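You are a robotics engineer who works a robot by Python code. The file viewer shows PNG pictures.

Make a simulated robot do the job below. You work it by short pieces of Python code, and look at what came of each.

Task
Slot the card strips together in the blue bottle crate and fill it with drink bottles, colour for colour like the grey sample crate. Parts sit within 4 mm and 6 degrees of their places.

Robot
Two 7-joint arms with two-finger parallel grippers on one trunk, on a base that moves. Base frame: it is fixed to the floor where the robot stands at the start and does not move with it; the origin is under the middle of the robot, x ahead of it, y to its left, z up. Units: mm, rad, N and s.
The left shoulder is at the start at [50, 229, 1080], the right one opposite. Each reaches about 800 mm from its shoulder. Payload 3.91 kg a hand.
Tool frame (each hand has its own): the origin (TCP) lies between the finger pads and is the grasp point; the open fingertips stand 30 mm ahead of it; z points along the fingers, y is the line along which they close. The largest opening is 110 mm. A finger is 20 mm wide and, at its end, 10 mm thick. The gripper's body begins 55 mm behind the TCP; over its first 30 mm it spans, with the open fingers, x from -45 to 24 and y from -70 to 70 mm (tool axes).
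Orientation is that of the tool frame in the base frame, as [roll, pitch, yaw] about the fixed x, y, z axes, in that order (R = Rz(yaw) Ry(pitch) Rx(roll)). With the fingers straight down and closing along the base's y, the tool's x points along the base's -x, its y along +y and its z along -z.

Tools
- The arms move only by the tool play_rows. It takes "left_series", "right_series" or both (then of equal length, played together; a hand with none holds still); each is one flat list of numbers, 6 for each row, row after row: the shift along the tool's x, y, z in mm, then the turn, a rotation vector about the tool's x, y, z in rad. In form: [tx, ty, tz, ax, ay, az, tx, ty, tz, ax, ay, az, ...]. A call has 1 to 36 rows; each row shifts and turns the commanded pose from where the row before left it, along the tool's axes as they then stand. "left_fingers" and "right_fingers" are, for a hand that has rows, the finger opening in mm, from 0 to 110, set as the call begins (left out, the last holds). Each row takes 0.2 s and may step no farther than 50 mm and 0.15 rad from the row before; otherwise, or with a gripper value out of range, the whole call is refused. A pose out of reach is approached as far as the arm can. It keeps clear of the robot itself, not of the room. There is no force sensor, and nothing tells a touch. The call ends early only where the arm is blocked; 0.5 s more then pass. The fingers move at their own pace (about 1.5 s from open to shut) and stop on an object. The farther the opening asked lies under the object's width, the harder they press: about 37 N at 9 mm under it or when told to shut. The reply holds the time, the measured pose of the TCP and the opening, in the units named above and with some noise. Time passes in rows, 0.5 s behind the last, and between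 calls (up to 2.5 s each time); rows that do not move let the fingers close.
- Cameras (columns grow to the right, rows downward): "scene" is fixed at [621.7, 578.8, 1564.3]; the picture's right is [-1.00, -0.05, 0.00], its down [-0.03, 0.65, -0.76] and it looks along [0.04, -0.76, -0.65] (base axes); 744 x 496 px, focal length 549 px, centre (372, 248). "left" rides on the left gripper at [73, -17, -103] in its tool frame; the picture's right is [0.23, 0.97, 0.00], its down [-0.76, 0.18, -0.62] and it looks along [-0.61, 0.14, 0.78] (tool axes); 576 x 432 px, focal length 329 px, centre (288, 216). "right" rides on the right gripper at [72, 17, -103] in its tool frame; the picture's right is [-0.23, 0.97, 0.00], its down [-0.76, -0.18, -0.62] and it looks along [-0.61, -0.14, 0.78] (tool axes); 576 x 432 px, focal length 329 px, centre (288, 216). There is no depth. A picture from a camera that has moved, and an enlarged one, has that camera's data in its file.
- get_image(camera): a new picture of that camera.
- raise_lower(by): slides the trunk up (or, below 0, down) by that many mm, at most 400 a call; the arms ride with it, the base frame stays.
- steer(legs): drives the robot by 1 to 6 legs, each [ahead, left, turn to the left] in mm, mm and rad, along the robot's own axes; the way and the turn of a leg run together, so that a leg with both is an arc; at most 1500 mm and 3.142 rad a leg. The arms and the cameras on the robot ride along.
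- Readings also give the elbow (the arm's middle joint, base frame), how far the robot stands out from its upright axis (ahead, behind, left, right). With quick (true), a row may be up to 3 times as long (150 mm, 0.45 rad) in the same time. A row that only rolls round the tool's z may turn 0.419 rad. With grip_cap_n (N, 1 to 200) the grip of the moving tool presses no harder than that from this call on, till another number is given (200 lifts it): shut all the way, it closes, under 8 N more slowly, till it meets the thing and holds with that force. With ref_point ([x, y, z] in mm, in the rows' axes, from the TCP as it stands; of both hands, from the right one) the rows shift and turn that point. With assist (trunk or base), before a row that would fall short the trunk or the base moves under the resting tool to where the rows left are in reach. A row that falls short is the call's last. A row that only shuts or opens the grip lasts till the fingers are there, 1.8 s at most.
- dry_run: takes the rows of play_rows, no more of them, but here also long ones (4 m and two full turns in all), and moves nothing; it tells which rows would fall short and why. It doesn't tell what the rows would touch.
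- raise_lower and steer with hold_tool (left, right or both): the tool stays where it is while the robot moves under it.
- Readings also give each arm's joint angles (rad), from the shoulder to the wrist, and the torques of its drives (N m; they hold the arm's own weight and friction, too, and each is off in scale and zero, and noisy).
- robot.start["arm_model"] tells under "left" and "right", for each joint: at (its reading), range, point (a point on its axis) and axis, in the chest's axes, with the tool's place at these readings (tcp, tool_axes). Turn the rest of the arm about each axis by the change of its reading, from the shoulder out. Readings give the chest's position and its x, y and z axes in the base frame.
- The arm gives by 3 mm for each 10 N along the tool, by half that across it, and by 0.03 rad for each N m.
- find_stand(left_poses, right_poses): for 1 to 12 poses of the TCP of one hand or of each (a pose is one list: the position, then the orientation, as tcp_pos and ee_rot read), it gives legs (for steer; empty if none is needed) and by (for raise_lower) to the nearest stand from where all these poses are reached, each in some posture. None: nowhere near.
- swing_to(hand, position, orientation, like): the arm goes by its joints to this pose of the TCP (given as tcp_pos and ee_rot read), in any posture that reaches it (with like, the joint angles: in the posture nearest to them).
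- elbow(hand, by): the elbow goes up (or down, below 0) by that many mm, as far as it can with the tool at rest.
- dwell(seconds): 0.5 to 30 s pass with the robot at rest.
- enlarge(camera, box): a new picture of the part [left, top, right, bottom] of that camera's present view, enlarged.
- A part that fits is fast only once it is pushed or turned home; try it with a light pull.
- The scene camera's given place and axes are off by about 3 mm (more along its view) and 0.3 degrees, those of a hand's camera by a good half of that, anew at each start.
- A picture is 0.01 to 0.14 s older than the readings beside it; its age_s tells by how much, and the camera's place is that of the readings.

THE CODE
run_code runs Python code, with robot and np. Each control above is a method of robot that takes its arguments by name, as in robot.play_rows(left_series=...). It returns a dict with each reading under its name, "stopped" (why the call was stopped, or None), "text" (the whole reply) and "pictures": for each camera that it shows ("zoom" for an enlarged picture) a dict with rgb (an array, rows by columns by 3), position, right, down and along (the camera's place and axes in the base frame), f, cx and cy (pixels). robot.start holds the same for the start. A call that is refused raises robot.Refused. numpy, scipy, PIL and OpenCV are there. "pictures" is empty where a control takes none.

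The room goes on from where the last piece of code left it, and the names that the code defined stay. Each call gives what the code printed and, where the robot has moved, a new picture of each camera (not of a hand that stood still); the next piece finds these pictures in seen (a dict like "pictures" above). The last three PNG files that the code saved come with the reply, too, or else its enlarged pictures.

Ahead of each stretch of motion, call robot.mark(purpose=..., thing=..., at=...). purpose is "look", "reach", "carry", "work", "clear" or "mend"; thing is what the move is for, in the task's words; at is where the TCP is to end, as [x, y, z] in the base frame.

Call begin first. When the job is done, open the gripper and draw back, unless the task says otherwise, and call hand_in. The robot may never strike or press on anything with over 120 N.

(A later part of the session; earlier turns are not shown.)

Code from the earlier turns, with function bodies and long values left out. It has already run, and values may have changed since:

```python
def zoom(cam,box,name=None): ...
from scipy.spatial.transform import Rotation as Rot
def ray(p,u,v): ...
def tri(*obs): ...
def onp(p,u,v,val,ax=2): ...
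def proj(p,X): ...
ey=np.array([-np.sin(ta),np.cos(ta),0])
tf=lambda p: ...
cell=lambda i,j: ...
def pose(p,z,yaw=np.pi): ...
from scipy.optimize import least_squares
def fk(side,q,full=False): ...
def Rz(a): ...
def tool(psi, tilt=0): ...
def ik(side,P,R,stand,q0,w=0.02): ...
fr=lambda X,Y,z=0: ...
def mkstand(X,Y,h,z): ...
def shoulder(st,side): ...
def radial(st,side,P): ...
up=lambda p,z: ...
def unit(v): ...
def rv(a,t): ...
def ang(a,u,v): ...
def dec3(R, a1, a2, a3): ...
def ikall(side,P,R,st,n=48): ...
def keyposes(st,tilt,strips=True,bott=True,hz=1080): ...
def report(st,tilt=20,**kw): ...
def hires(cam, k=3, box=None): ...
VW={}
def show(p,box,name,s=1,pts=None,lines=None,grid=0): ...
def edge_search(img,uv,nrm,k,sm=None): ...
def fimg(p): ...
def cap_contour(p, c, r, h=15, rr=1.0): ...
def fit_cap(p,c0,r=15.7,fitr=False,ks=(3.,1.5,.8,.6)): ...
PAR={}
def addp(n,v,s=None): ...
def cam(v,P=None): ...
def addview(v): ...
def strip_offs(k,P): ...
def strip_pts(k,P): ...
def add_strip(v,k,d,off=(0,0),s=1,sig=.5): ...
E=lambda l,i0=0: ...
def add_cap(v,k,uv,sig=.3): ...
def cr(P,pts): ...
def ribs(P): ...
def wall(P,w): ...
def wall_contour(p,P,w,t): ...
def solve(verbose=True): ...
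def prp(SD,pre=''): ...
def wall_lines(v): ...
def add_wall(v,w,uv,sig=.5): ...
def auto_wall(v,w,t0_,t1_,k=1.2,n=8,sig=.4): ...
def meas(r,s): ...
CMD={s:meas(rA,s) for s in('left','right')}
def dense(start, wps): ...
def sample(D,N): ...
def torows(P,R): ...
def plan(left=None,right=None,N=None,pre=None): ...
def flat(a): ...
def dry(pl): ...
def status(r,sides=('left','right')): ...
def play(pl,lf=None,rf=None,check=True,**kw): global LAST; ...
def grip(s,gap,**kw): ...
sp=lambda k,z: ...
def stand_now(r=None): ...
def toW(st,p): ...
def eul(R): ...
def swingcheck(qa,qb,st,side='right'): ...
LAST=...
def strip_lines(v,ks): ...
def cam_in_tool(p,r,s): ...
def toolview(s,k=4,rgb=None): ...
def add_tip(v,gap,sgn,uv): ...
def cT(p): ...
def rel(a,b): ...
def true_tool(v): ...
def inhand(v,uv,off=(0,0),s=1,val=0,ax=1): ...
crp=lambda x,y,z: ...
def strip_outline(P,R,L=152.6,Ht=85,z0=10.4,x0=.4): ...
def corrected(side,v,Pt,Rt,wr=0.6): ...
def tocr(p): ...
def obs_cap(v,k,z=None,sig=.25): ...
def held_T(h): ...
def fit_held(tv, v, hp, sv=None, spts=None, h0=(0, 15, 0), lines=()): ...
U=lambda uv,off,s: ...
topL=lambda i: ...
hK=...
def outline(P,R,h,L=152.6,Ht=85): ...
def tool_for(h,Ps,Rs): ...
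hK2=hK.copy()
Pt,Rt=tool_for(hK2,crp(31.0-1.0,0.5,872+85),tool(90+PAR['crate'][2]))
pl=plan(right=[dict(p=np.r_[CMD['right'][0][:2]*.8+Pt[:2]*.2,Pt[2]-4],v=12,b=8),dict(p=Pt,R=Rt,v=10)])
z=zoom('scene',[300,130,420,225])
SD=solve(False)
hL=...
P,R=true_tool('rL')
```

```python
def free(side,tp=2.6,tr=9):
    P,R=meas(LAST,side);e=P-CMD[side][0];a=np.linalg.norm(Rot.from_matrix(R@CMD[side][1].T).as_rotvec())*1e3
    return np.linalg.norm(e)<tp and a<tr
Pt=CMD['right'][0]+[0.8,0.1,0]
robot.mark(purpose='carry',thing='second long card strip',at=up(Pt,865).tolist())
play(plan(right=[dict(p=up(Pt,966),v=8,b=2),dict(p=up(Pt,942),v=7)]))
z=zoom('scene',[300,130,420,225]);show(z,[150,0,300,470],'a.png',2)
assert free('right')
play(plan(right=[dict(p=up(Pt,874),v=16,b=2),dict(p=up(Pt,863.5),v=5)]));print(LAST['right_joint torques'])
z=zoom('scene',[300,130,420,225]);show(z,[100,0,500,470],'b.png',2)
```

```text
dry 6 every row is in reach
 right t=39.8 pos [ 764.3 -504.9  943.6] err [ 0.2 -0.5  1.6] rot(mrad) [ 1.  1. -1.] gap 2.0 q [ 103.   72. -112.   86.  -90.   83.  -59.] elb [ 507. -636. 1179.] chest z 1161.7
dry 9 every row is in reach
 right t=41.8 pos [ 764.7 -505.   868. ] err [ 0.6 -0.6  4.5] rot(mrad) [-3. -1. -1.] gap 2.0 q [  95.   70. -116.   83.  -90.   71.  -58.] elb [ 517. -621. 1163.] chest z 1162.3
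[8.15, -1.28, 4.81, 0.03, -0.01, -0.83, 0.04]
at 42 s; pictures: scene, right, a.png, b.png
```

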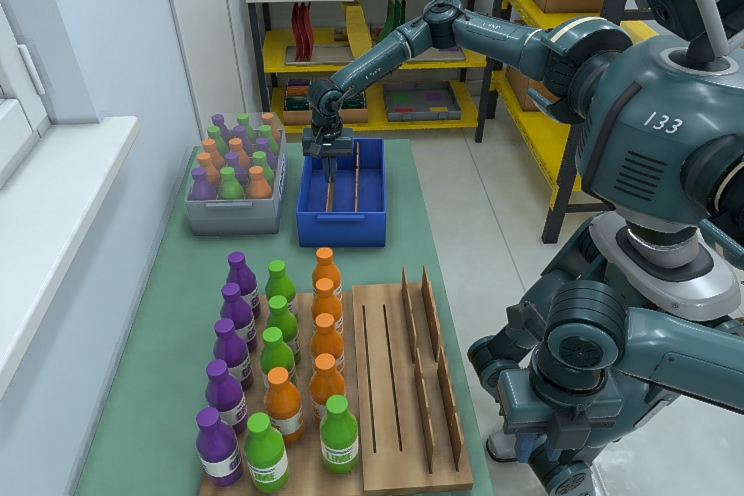

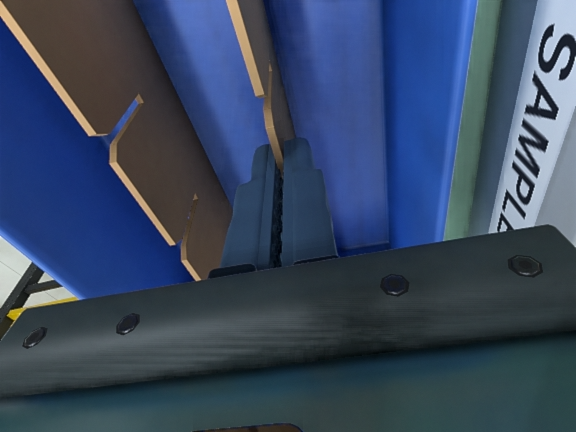

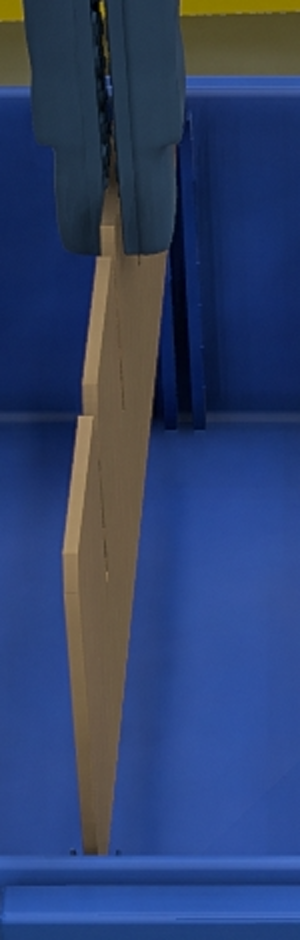

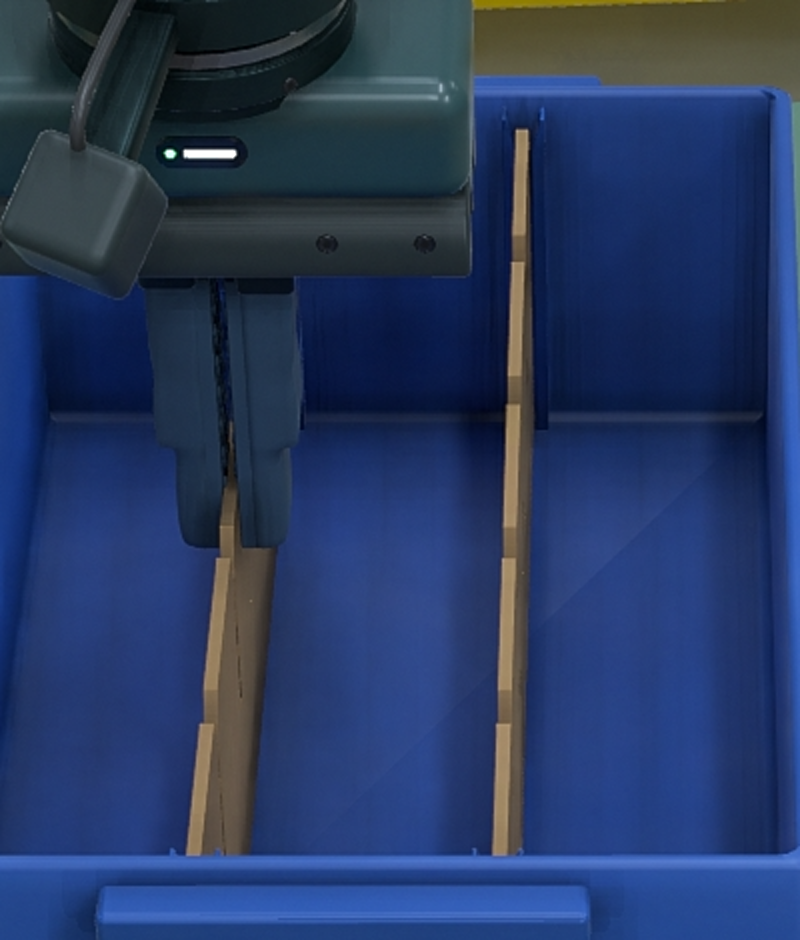

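```python
ZZ=np.array([0,0,1.])
HC=np.array([585,-125,1085.])
RHL=np.stack([ZZ,np.cross(-ey,ZZ),-ey],1);RHR=np.stack([ZZ,np.cross(ey,ZZ),ey],1)
PHL=HC+ey*52.5;PHR=HC-ey*52.5
def hand_spheres(side,P,R,strip=False):
    g=1 if side=='right' else -1
    S=[([0,0,20],24),([0,0,-10],30),([0,0,-40],32),([0,-35,-80],40),([0,35,-80],40),([-25,0,-95],35),([0,0,-125],48),([0,0,-190],52),([80,17*g,-112],28)]
    if strip: S+=[([x,0,z],12) for x in np.linspace(-85,85,9) for z in (18,40,65,88)]
    return np.array([P+R@np.array(c,float) for c,r in S]),np.array([r for c,r in S])
def clearance(pl,lstrip=False,rstrip=False):
    n=len(next(iter(pl.values()))[0]);out=[]
    for i in range(n):
        A=hand_spheres('left',*((pl['left'][0][i],pl['left'][1][i]) if 'left' in pl else CMD['left']),lstrip)
        Bs=hand_spheres('right',*((pl['right'][0][i],pl['right'][1][i]) if 'right' in pl else CMD['right']),rstrip)
        out.append((np.linalg.norm(A[0][:,None]-Bs[0][None],axis=2)-A[1][:,None]-Bs[1][None]).min())
    return np.round(out)
def lowest(pl,side,strip=False):
    return np.round([ (lambda s:(s[0][:,2]-s[1]).min())(hand_spheres(side,P,R,strip)) for P,R in zip(*pl[side][:2])])
robot.mark(purpose='clear',thing='second long card strip',at=up(CMD['right'][0],910).tolist())
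r=grip('right',24)
P0=CMD['right'][0]
robot.mark(purpose='reach',thing='first short card strip (left hand); right hand comes to take it over',at=sp('S1',861).tolist())
pl=plan(right=[dict(p=up(P0,905),v=25,b=0,R=CMD['right'][1]),dict(p=up(P0,1000)+[-20,20,0],b=70),dict(p=PHR-ey*75,R=RHR)],
        left=[dict(p=sp('S1',975),b=50,R=tool(-83.5)),dict(p=sp('S1',900))])
print(clearance(pl),lowest(pl,'right'))
play(pl)
VW['lB']=hires('left',4,[0,0,576,300]);addview('lB')
show(VW['lB'],[200,0,2000,1100],'a.png',.9,lines=strip_lines('lB',['S1','S2']))
z=zoom('scene',[300,130,420,225]);z['cam']='scene';VW['zs3']=z;show(z,[50,0,550,496],'b.png',2.5)
```

```text
right t=42.6 pos [ 765.2 -503.4  863.2] err [ 1.1  1.  -0.3] rot(mrad) [-3. -1. -1.] gap 24.0 q [  94.   69. -116.   83.  -90.   71.  -58.] elb [ 516. -621. 1161.] chest z 1161.7
[621. 613. 594. 574. 558. 545. 529. 507. 472. 423. 374. 328. 287. 252. 225. 205. 199.] [ 820.  827.  849.  873.  903.  927.  948.  965.  979.  990. 1001. 1012. 1023. 1033. 1030. 1026. 1025.]
dry 16 every row is in reach
 left t=46.4 pos [519.9  79.  899.2] err [-0.9 -1.3 -0.8] rot(mrad) [-0.  1. -2.] gap 24.0 q [  89.   39. -102.  107.  -94.   78.  -36.] elb [ 308.  283. 1151.] chest z 1159.8
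 right t=46.4 pos [ 599.4 -251.5 1082.9] err [-0.3  0.2 -2.1] rot(mrad) [ 1. -1. -5.] gap 24.0 q [  87.   86. -102.  122.    7.   41. -110.] elb [ 447. -675. 1154.] chest z 1159.8
at 46 s; pictures: scene, right, left, a.png, b.png
```

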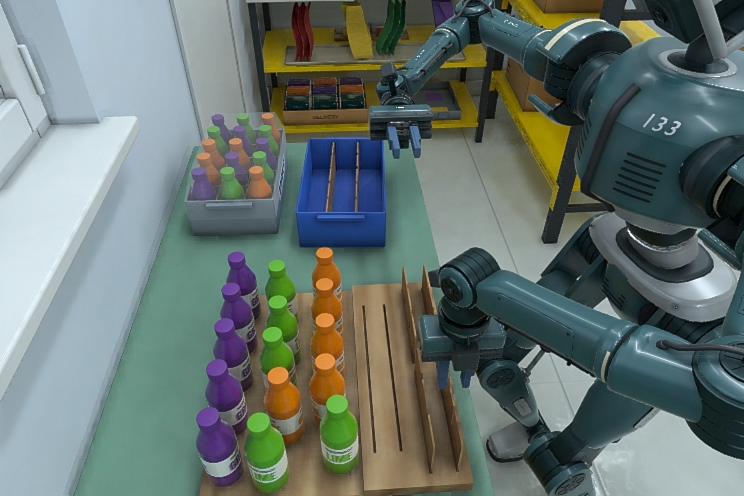

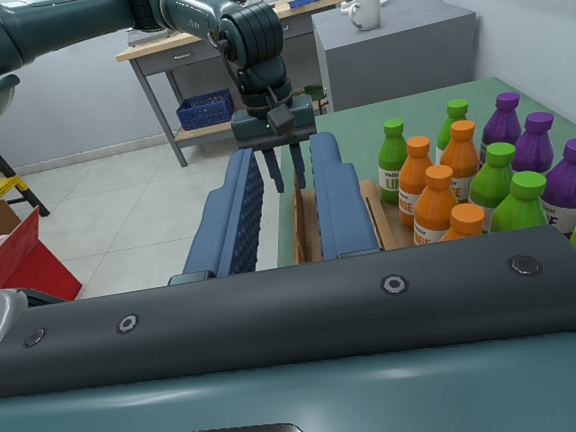

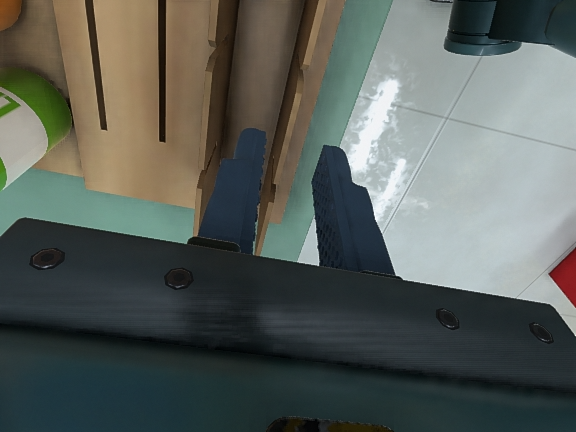

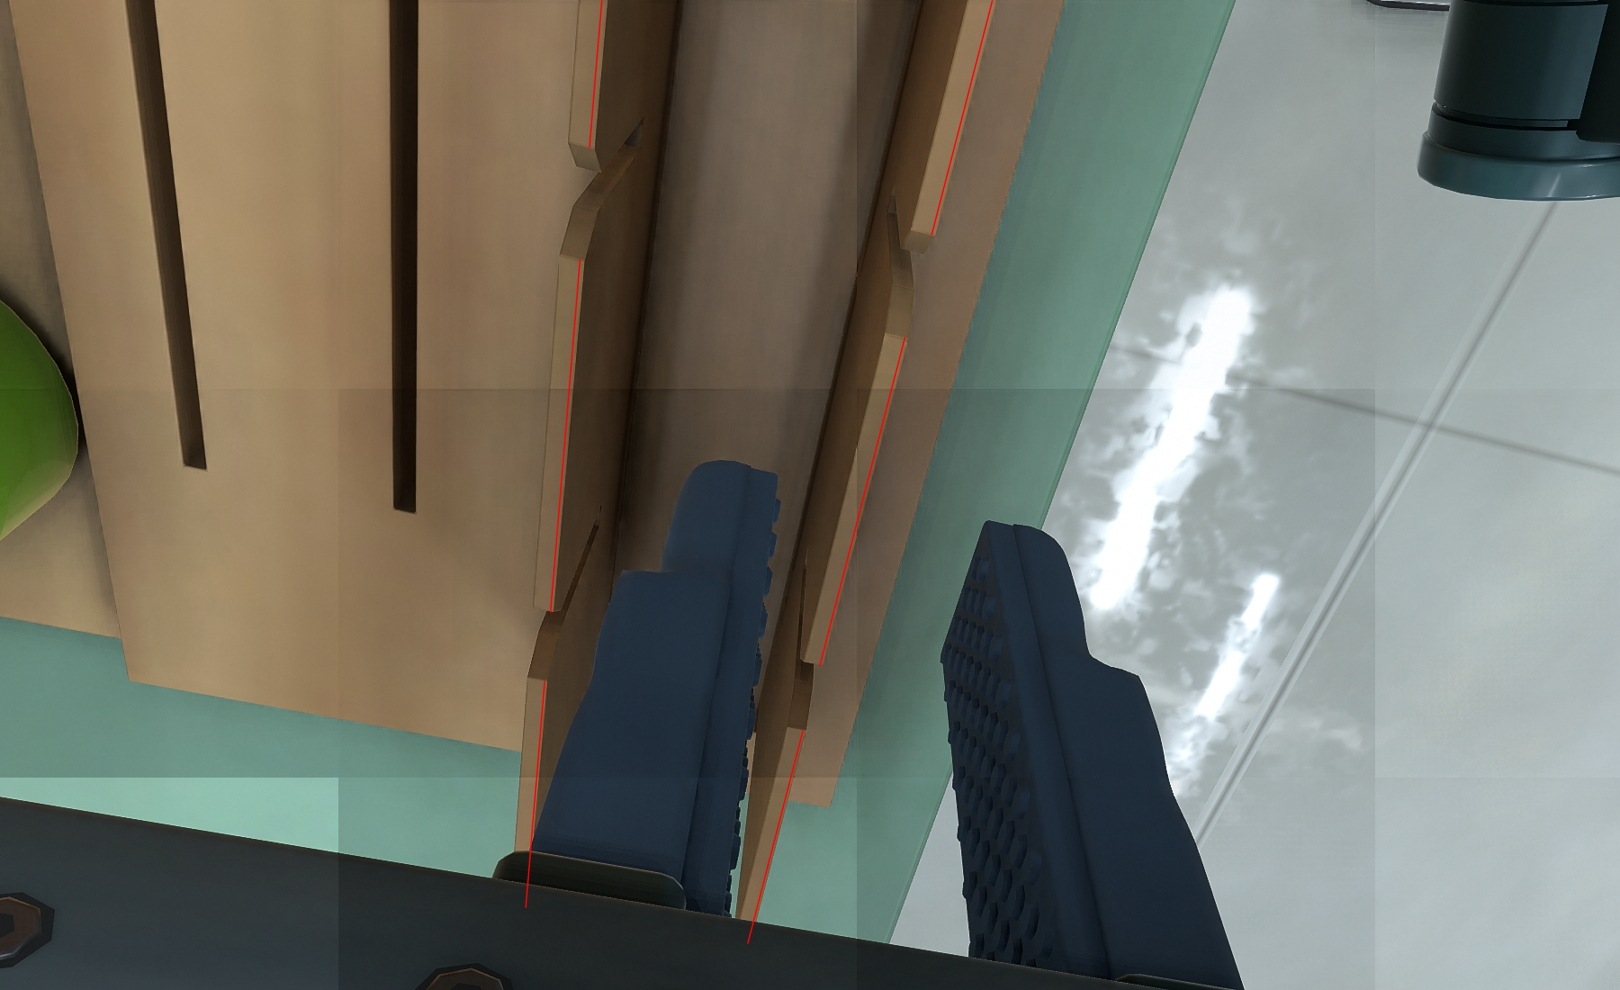

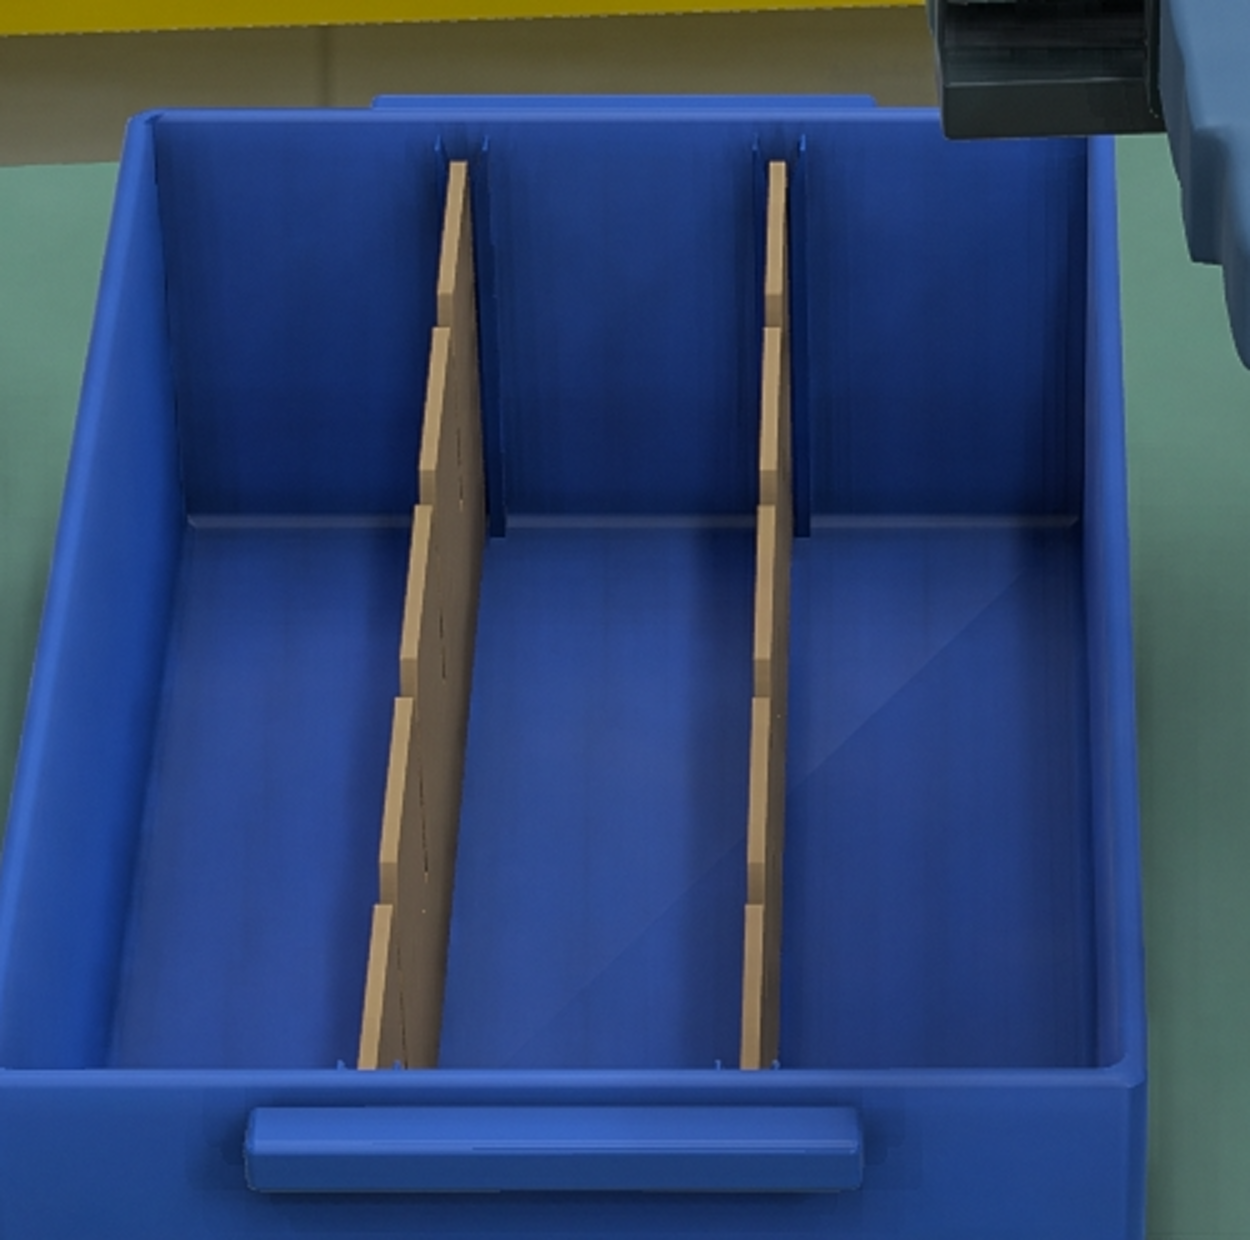

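```python
_as=add_strip
def add_strip(v,k,d,off=(0,0),s=1,sig=.3):
    addview(v);p=cam(v);X=strip_pts(k,PAR)[list(d)];uv=np.array(list(d.values()))/s+off
    e=np.linalg.norm(proj(p,X)-uv,axis=1)*((X-p['position'])@p['along'])/p['f']
    assert e.max()<4,('label check',v,k,e)
    _as(v,k,d,off,s,sig)
of=(200,0)
add_strip('lB','S1',{1:(919,234),2:(896,336),3:(812,662),4:(796,728)},of,.9);add_strip('lB','S2',{1:(581,146),2:(572,257),3:(545,610),4:(537,679)},of,.9)
add_tip('lT',24,-1,U((777,473),of,.9));add_tip('lT',24,1,U((988,521),of,.9))
addp('s_LB',np.r_[crp(31,0,0)[:2],2.6])
add_strip('zs3','LB',E([(459,162),(445,293),(441,328),(428,470),(423,507),(409,659),(404,698),(389,863),(383,906)]),(50,0),2.5,.4)
VW['rM']=hires('right',4,[288,0,576,300])
for k in ('G4','O3','O2','O1','O4','G3','G2','G1','P4','P3'): obs_cap('rM',k)
SD=solve(False);prp(SD,'c');prp(SD,'s_S');prp(SD,'s_L');prp(SD,'v_rM');prp(SD,'v_lB')
print('LA',tocr(np.r_[PAR['s_LA'][:2],0]),'LB',tocr(np.r_[PAR['s_LB'][:2],0]))
for s,v in(('left','lB'),('right','rM')):
    P,R=true_tool(v);print(s,'tool err',P-CMD[s][0],Rot.from_matrix(R@CMD[s][1].T).as_rotvec()*1e3)
```

```text
rM G4 shift [ 0.6 -0.5] q 0.83
rM O3 shift [ 0.3 -0.8] q 0.97
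rM O2 shift [ 0.3 -1.1] q 0.98
rM O1 shift [-0.2 -1.2] q 0.94
rM O4 shift [ 0.2 -0.6] q 0.97
rM G3 shift [ 0.4 -0.7] q 0.86
rM G2 shift [ 0.  -0.9] q 0.97
rM G1 shift [-0.3 -1.2] q 0.98
rM P4 shift [ 0.1 -0.9] q 0.91
rM P3 shift [-0.3 -1.3] q 0.89
c_scene [ 1.32 -1.55  5.    0.32  3.17  2.01] +- [1.12 0.83 1.08 0.67 1.01 1.13]
c_left [-0.66  1.08  2.99 -2.61 -1.36 -1.03] +- [0.34 0.51 0.56 1.9  1.76 1.37]
c_right [ 1.14 -0.14  3.58  2.13 -0.68  0.98] +- [0.24 0.41 0.46 1.02 0.94 0.88]
capz [916.51] +- [0.5]
crate [ 733.41 -508.66    2.53] +- [0.32 0.48 0.06]
cdim [766.66 858.92  94.52 155.96 147.     3.56   1.92] +- [0.84 0.61 0.19 0.25 0.59 0.14 0.2 ]
s_S1 [521.04  80.44   6.38] +- [0.33 0.34 0.13]
s_S2 [560.6   84.86   6.51] +- [0.32 0.34 0.12]
s_S3 [ 543.33 -117.94    6.35] +- [0.29 0.31 0.15]
s_S4 [ 583.08 -113.68    6.34] +- [0.27 0.29 0.12]
s_L1 [611.58  -9.88   6.48] +- [0.28 0.3  0.08]
s_L2 [651.23  -5.36   6.51] +- [0.28 0.3  0.07]
s_LA [ 702.17 -509.89    2.71] +- [0.31 0.41 0.09]
s_LB [ 764.98 -507.39    2.59] +- [0.35 0.53 0.1 ]
v_rM [-0.01 -0.16 -0.07 -0.66  0.08 -0.41] +- [0.44 0.54 0.52 0.98 0.97 0.97]
v_lB [ 0.76  0.26 -0.18 -0.16  0.46  0.13] +- [0.36 0.43 0.49 1.16 1.14 1.15]
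LA [-31.3   0.1   0. ] LB [31.6 -0.1  0. ]
left tool err [-1.  -2.  -0.5] [0.2 1.2 1.7]
right tool err [-0.1 -1.3 -1.6] [ 0.1 -1.9 -3.9]
at 46 s; pictures: 258_zoom.png, 259_zoom.png, 260_zoom.png
```

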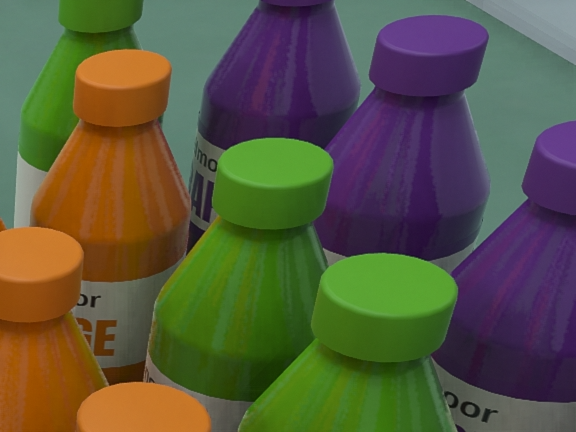

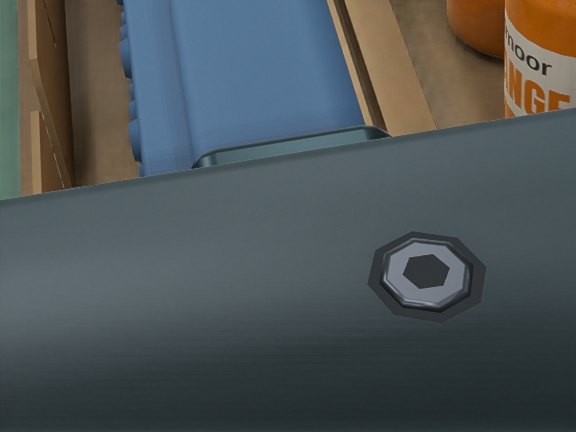

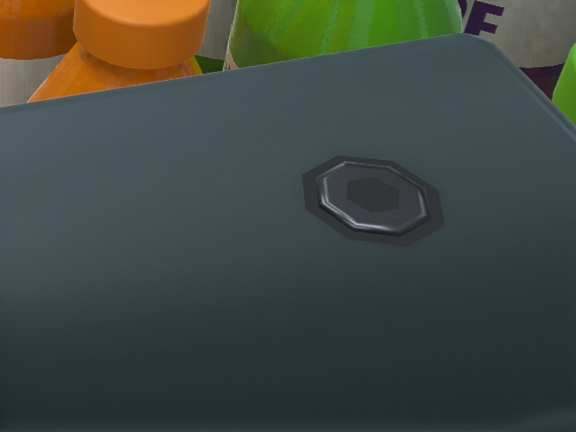

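```python
def guard(a,b,lim=4):
    d=np.linalg.norm((np.asarray(a)-np.asarray(b))[:2]);assert d<lim,('correction too big',d)
Pt,Rt=corrected('left','lB',sp('S1',861),tool(-83.5));guard(Pt,CMD['left'][0]);print(Pt)
play(plan(left=[dict(p=Pt,R=Rt,v=20)]))
r=grip('left',0);assert 1<r['left_finger_gap']<4
def left_up():
    P0=CMD['left'][0]
    return [dict(p=up(P0,885),v=14,b=0,R=CMD['left'][1]),dict(p=up(P0,955),b=0,R=CMD['left'][1]),dict(p=up(P0,1040)*.6+up(PHL,1040)*.4*np.array([1,1,1]),b=60),dict(p=PHL,R=RHL)]
wl=left_up();wl[1]['b']=25
pl=plan(left=wl);print(clearance(pl,True),lowest(pl,'left',True));print(pl['left'][0])
robot.mark(purpose='carry',thing='first short card strip (turn it over by handing it to the right hand)',at=PHL.tolist())
play(pl)
VW['lC']=hires('left',4,[144,0,432,300]);VW['rN']=hires('right',4,[144,0,432,300])
show(VW['lC'],[576,0,1728,1100],'a.png',1);show(VW['rN'],[576,0,1728,1100],'b.png',1)
```

```text
[522.   82.4 861.5]
dry 4 every row is in reach
 left t=47.5 pos [520.9  81.8 862.3] err [-1.1 -0.6  0.8] rot(mrad) [ 0.  1. -1.] gap 24.0 q [  85.   38. -103.  104.  -98.   75.  -36.] elb [ 309.  280. 1131.] chest z 1159.8
 left t=48.3 pos [520.9  81.8 862.3] err [-1.1 -0.6  0.8] rot(mrad) [ 0.  1. -1.] gap 1.7 q [  85.   38. -103.  104.  -98.   75.  -36.] elb [ 309.  280. 1131.] chest z 1159.8
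[214. 212. 208. 202. 195. 189. 196. 193. 173. 146. 119.  95.  76.  64.  60.  53.  42.  36.] [762. 766. 779. 794. 824. 855. 861. 867. 875. 884. 894. 906. 919. 933. 948. 965. 982. 988.]
[[ 522.    82.4  861.5]
 [ 522.    82.4  866.1]
 [ 522.    82.4  878.6]
 [ 522.    82.4  894.4]
 [ 522.    82.4  923.8]
 [ 523.9   77.2  958.3]
 [ 527.1   68.6  974. ]
 [ 531.1   57.7  988.8]
 [ 535.    47.  1003.2]
 [ 539.1   35.8 1016.4]
 [ 543.7   23.4 1028.6]
 [ 548.6   10.  1039.8]
 [ 553.9   -4.6 1050. ]
 [ 559.7  -20.3 1059.3]
 [ 565.7  -36.7 1067.5]
 [ 571.6  -52.8 1075.3]
 [ 577.   -67.5 1082.4]
 [ 579.   -72.8 1085. ]]
dry 17 every row is in reach
 left t=52.3 pos [ 578.5  -71.8 1085.8] err [-0.5  1.   0.8] rot(mrad) [3. 5. 0.] gap 1.7 q [ 60.  34. -62.  96. -33.  52. -75.] elb [ 298.  256. 1032.] chest z 1159.7
at 52 s; pictures: scene, right, left, a.png, b.png
```

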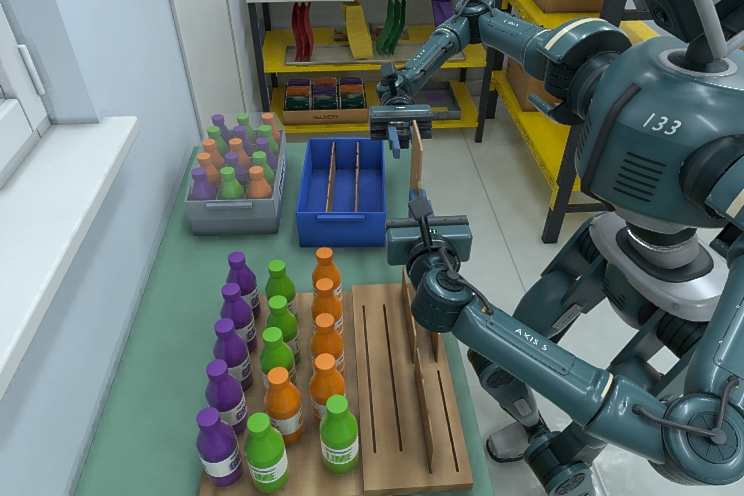

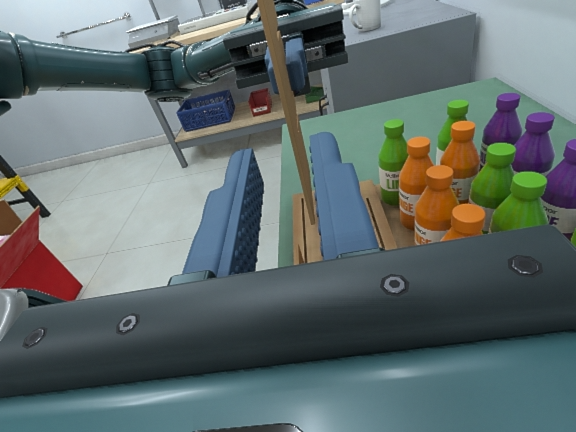

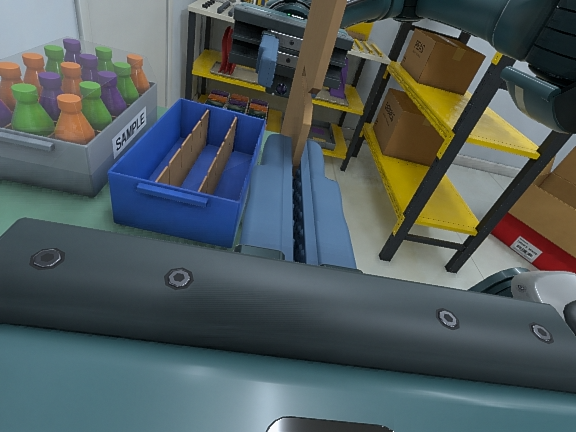

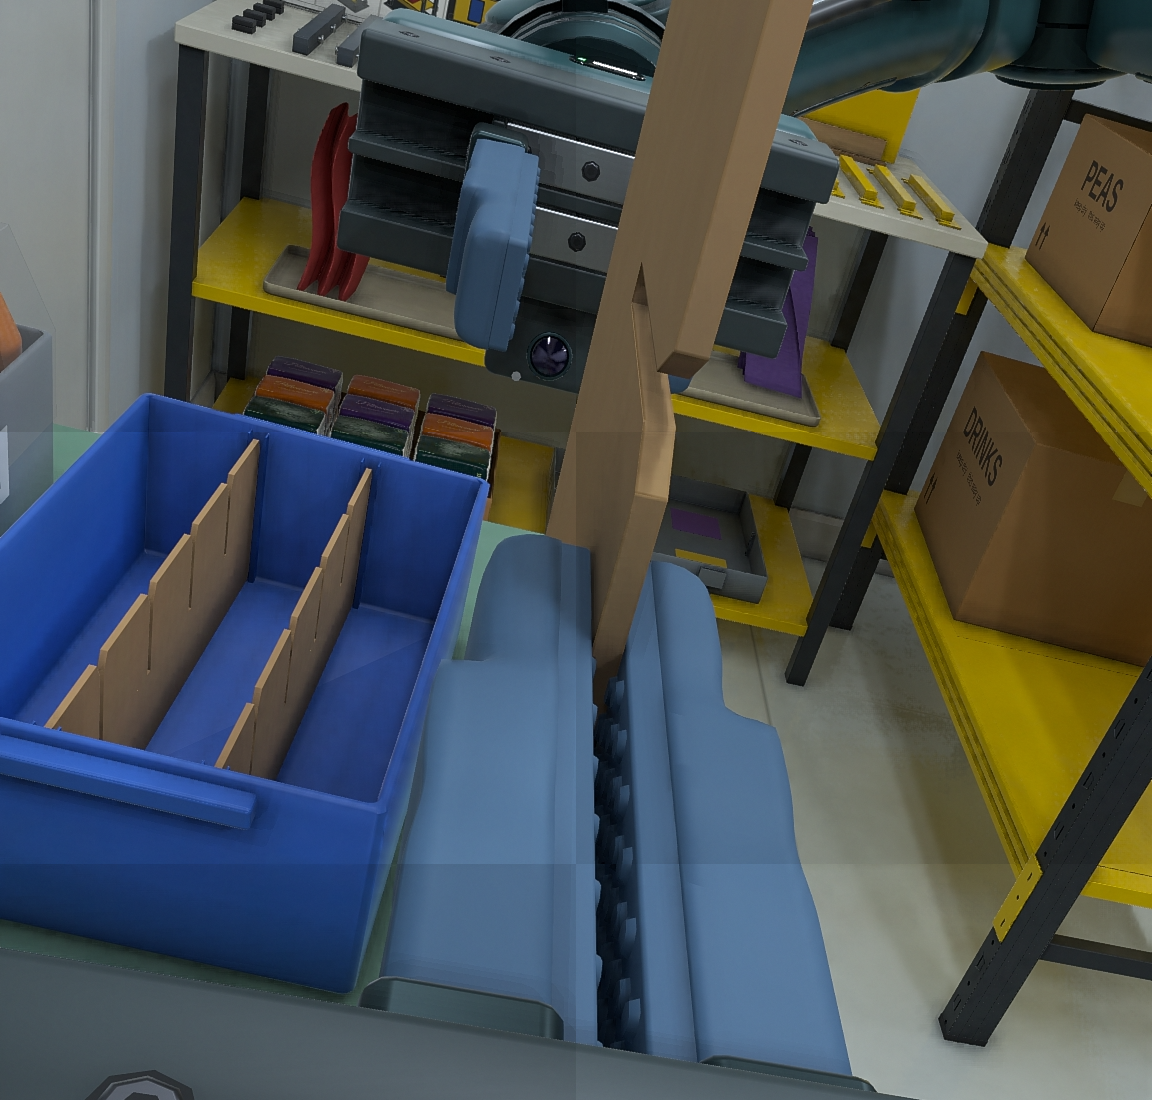

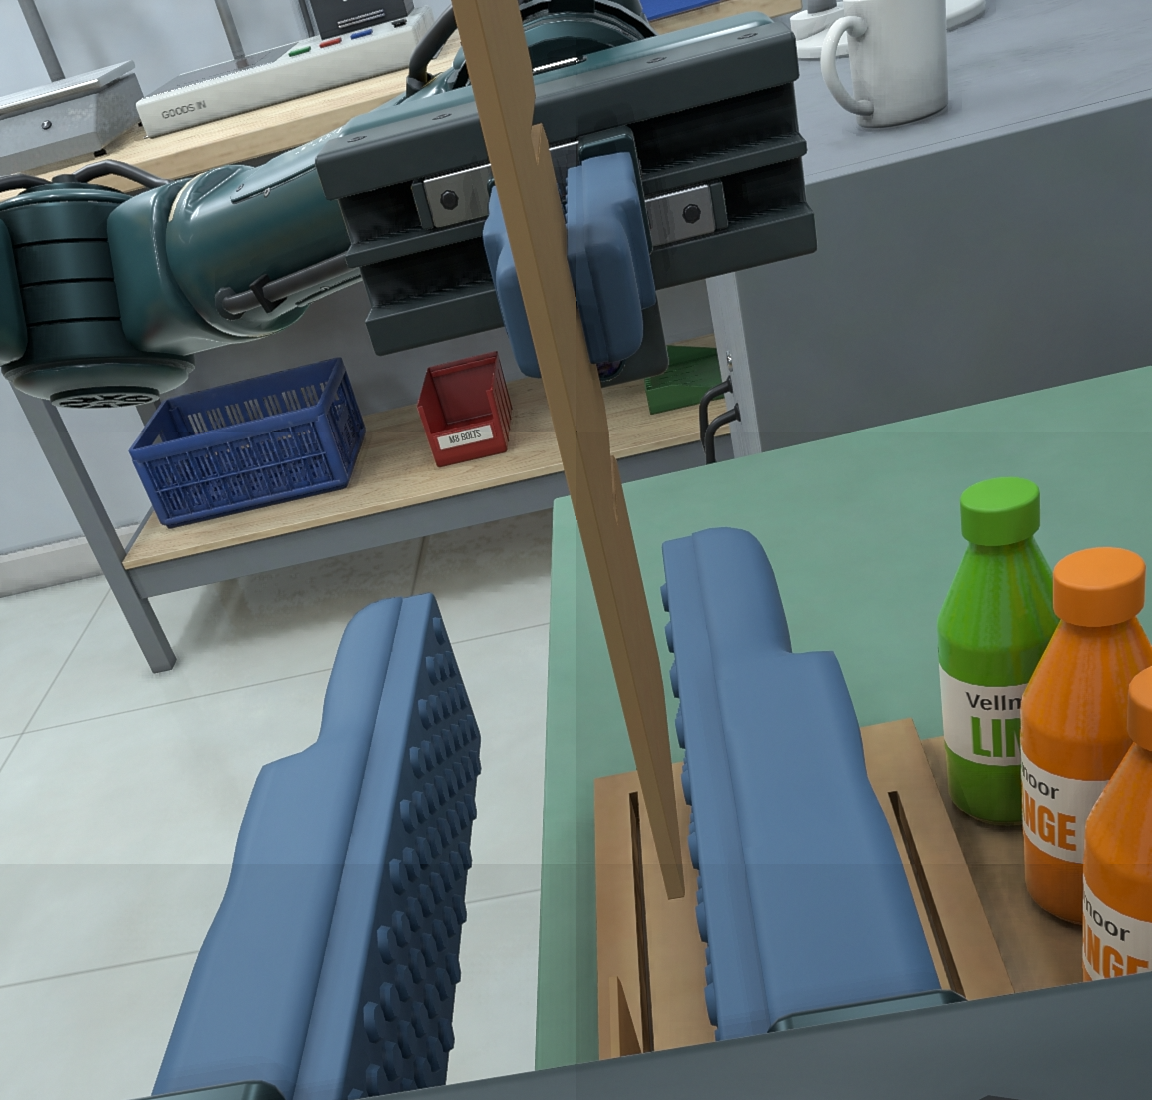

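```python
of=(576,0)
a_=inhand('left',(692,356),of);b_=inhand('left',(652,499),of);print('in left hand',a_,b_)
xl=(a_[0]+b_[0])/2-31;zl=10.5
addview('lC');addview('rN')
for w,a,b in(('x-',.05,.95),('y-',.05,.95),('y+',.05,.7)): auto_wall('lC',w,a,b,k=1.5)
for k in('G4','O3'): obs_cap('rN',k)
SD=solve(False)
Pl,Rl=true_tool('lC');Pr,Rr=true_tool('rN')
for s,(P,R) in(('left',(Pl,Rl)),('right',(Pr,Rr))): print(s,'tool err',P-CMD[s][0],Rot.from_matrix(R@CMD[s][1].T).as_rotvec()*1e3)
X=(np.array([[xl-90.5,0,zl+85],[xl,0,zl+85],[xl+40,0,zl+85]])@Rl.T+Pl-Pr)@Rr;print('plain edge in right tool',X)
print('pred',proj(cam('rT'),X)-of)
print('seen',inhand('right',(676,897),of,val=X[0,2],ax=2),inhand('right',(469,0),of,val=X[2,2],ax=2))
```

```text
in left hand [37.8  0.   9.2] [25.2  0.   9. ]
lC x- off mm -1.24 good 0.84375 g 17.0
lC y- off mm -1.14 good 0.71875 g 78.0
lC y+ off mm -0.41 good 0.96875 g 56.0
rN G4 shift [-0.1 -0.8] q 0.81
rN O3 shift [-0.1 -0.5] q 0.97
left tool err [0.5 0.5 0.7] [ 3.2  5.7 -1.7]
right tool err [-0.6 -1.7 -1. ] [ 1.2 -0.7 -3.6]
plain edge in right tool [[-88.7   0.3  86.8]
 [  1.8   0.8  86.6]
 [ 41.8   1.1  86.5]]
pred [[680.1 909.2]
 [570.7 443.8]
 [499.2 139.5]]
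seen [-85.6   0.1  86.8] [56.8  1.5 86.5]
at 52 s; pictures: none, as the robot has not moved
```

```python
def handover(dx,dy,dz,drot):
    Pc,Rc=CMD['right'];assert abs(dx)<5 and abs(dy)<4 and 60<dz<90,(dx,dy,dz)
    Pt=Pc+Rc@np.array([dx,dy,dz]);Rt=Rot.from_rotvec(drot).as_matrix()@Rc
    robot.mark(purpose='reach',thing='short card strip (take its plain edge from the left hand)',at=Pt.tolist())
    play(plan(right=[dict(p=Pt-Rc[:,2]*35,R=Rt,v=35,b=5),dict(p=Pt,v=20)]))
    r=grip('right',0);assert 1<r['right_finger_gap']<4
    r=grip('left',24)
handover(1.8,0.7,75.5,np.array([2,6.4,1.9])*.7e-3)
VW['rO']=hires('right',4,[144,0,432,300])
show(VW['rO'],[576,0,1728,1100],'a.png',1)
```

```text
dry 5 every row is in reach
 right t=53.8 pos [ 592.  -177.1 1085.6] err [ 0.3 -0.5 -1.2] rot(mrad) [ 0. -5. -6.] gap 24.0 q [  84.   74.  -98.  123.   13.   27. -115.] elb [ 500. -636. 1150.] chest z 1159.7
 right t=54.5 pos [ 591.7 -177.  1085.5] err [ 0.  -0.4 -1.3] rot(mrad) [ 1. -4.  4.] gap 2.0 q [  84.   74.  -99.  123.   12.   28. -114.] elb [ 502. -636. 1146.] chest z 1159.7
 left t=55.3 pos [ 578.8  -72.6 1086.6] err [-0.2  0.2  1.6] rot(mrad) [3. 3. 4.] gap 24.1 q [ 60.  34. -62.  96. -33.  52. -75.] elb [ 295.  259. 1037.] chest z 1159.7
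at 55 s; pictures: scene, right, left, a.png
```

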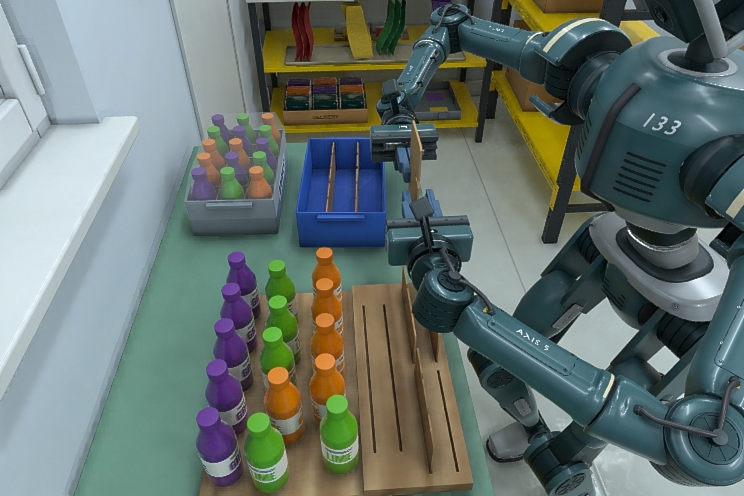

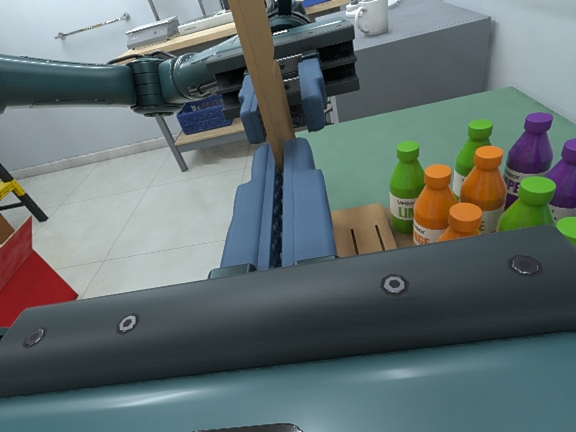

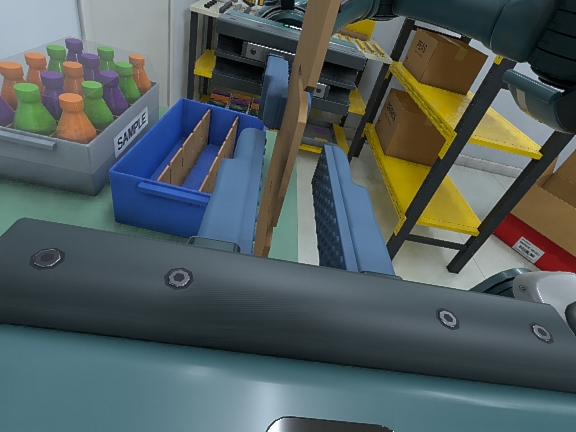

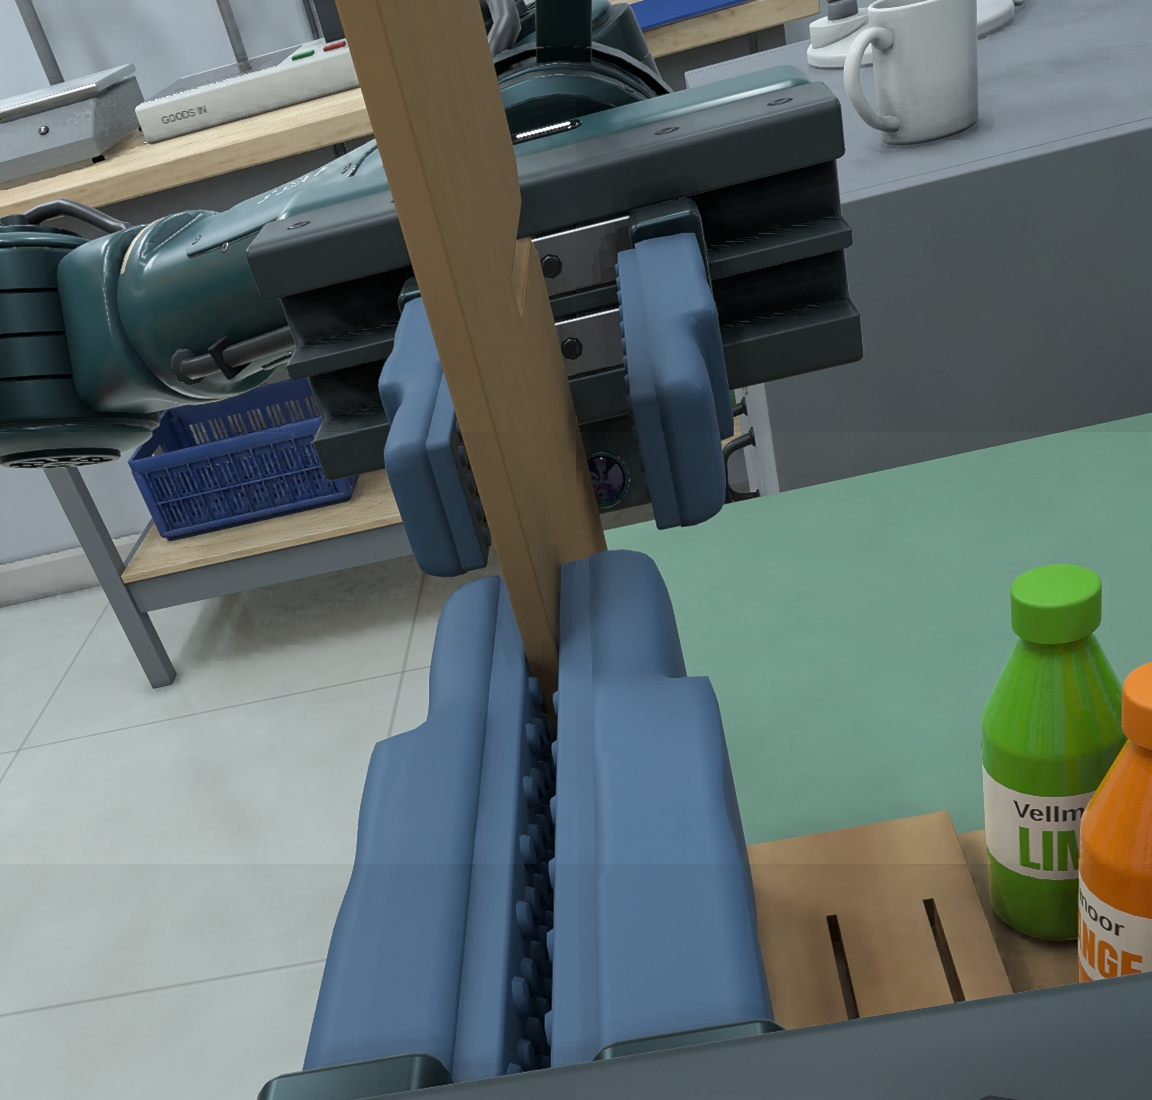

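```python
def slotxy(j):
    # j=0..3 from -y to +y ; middle between the two long strips' slots
    o=(j-1.5)*PAR['sdim'][1];q=[np.r_[PAR[k][:2],0]+o*np.array([-np.sin(np.radians(PAR[k][2])),np.cos(np.radians(PAR[k][2])),0]) for k in('s_LA','s_LB')]
    return (q[0]+q[1])/2
def go_place(j,nxt):
    cy=PAR['crate'][2];Pg=slotxy(j)
    Pr,Rr=CMD['right'];Pl,Rl=CMD['left']
    wr=[dict(p=Pr-ey*35,R=Rr,v=30,b=15),dict(p=up(Pg,1040)*.8+up(Pr,1040)*.2,b=60),dict(p=up(Pg,1000),R=tool(cy),b=15),dict(p=up(Pg,968),v=25)]
    if nxt: wl=[dict(p=Pl+ey*20,R=Rl,v=20,b=10),dict(p=sp(nxt,960),R=tool(-83.5),b=30),dict(p=sp(nxt,900))]
    else: wl=[dict(p=Pl+ey*20,R=Rl,v=20,b=10),dict(p=LEND[0],R=LEND[1])]
    pl=plan(left=wl,right=wr)
    print('clear',clearance(pl,False,True));print('low r',lowest(pl,'right',True),'l',lowest(pl,'left'))
    return pl
pl=go_place(0,'S2')
robot.mark(purpose='carry',thing='first short card strip',at=up(slotxy(0),861).tolist())
play(pl)
VW['rP']=hires('right',4,[0,0,576,300]);addview('rP')
show(VW['rP'],[200,0,2200,1200],'a.png',.8,lines=strip_lines('rP',['LA','LB'])+wall_lines('rP'))
VW['lD']=hires('left',4,[144,0,432,300]);addview('lD')
show(VW['lD'],[576,0,1728,1100],'c.png',.8,lines=strip_lines('lD',['S2']))
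z=zoom('scene',[285,105,405,185]);z['cam']='scene';VW['zs4']=z;show(z,[0,0,744,496],'b.png',2)
```

```text
clear [-32. -25.  14.  52.  90. 128. 167. 207. 248. 290. 333. 377. 422. 455. 468. 481. 492. 504. 522. 526. 526.]
low r [990. 990. 989. 980. 970. 961. 953. 946. 940. 934. 930. 926. 924. 921. 918. 914. 910. 905. 897. 876. 868.] l [1025. 1025. 1024. 1027. 1028. 1030. 1022. 1012. 1002.  992.  982.  973.  964.  955.  946.  937.  928.  919.  898.  867.  856.]
dry 20 every row is in reach
 left t=59.7 pos [559.7  83.9 899.3] err [-0.9 -1.  -0.7] rot(mrad) [ 1. -0. -2.] gap 24.1 q [  89.   33. -102.   96.  -92.   78.  -41.] elb [ 328.  268. 1153.] chest z 1162.3
 right t=59.7 pos [ 738.7 -601.9  966.4] err [ 0.7 -0.5 -1.6] rot(mrad) [-3.  3.  4.] gap 2.0 q [ 76.  86. -76.  83. -91.  90.  15.] elb [ 447. -674. 1156.] chest z 1162.3
at 60 s; pictures: scene, right, left, a.png, c.png, b.png
```

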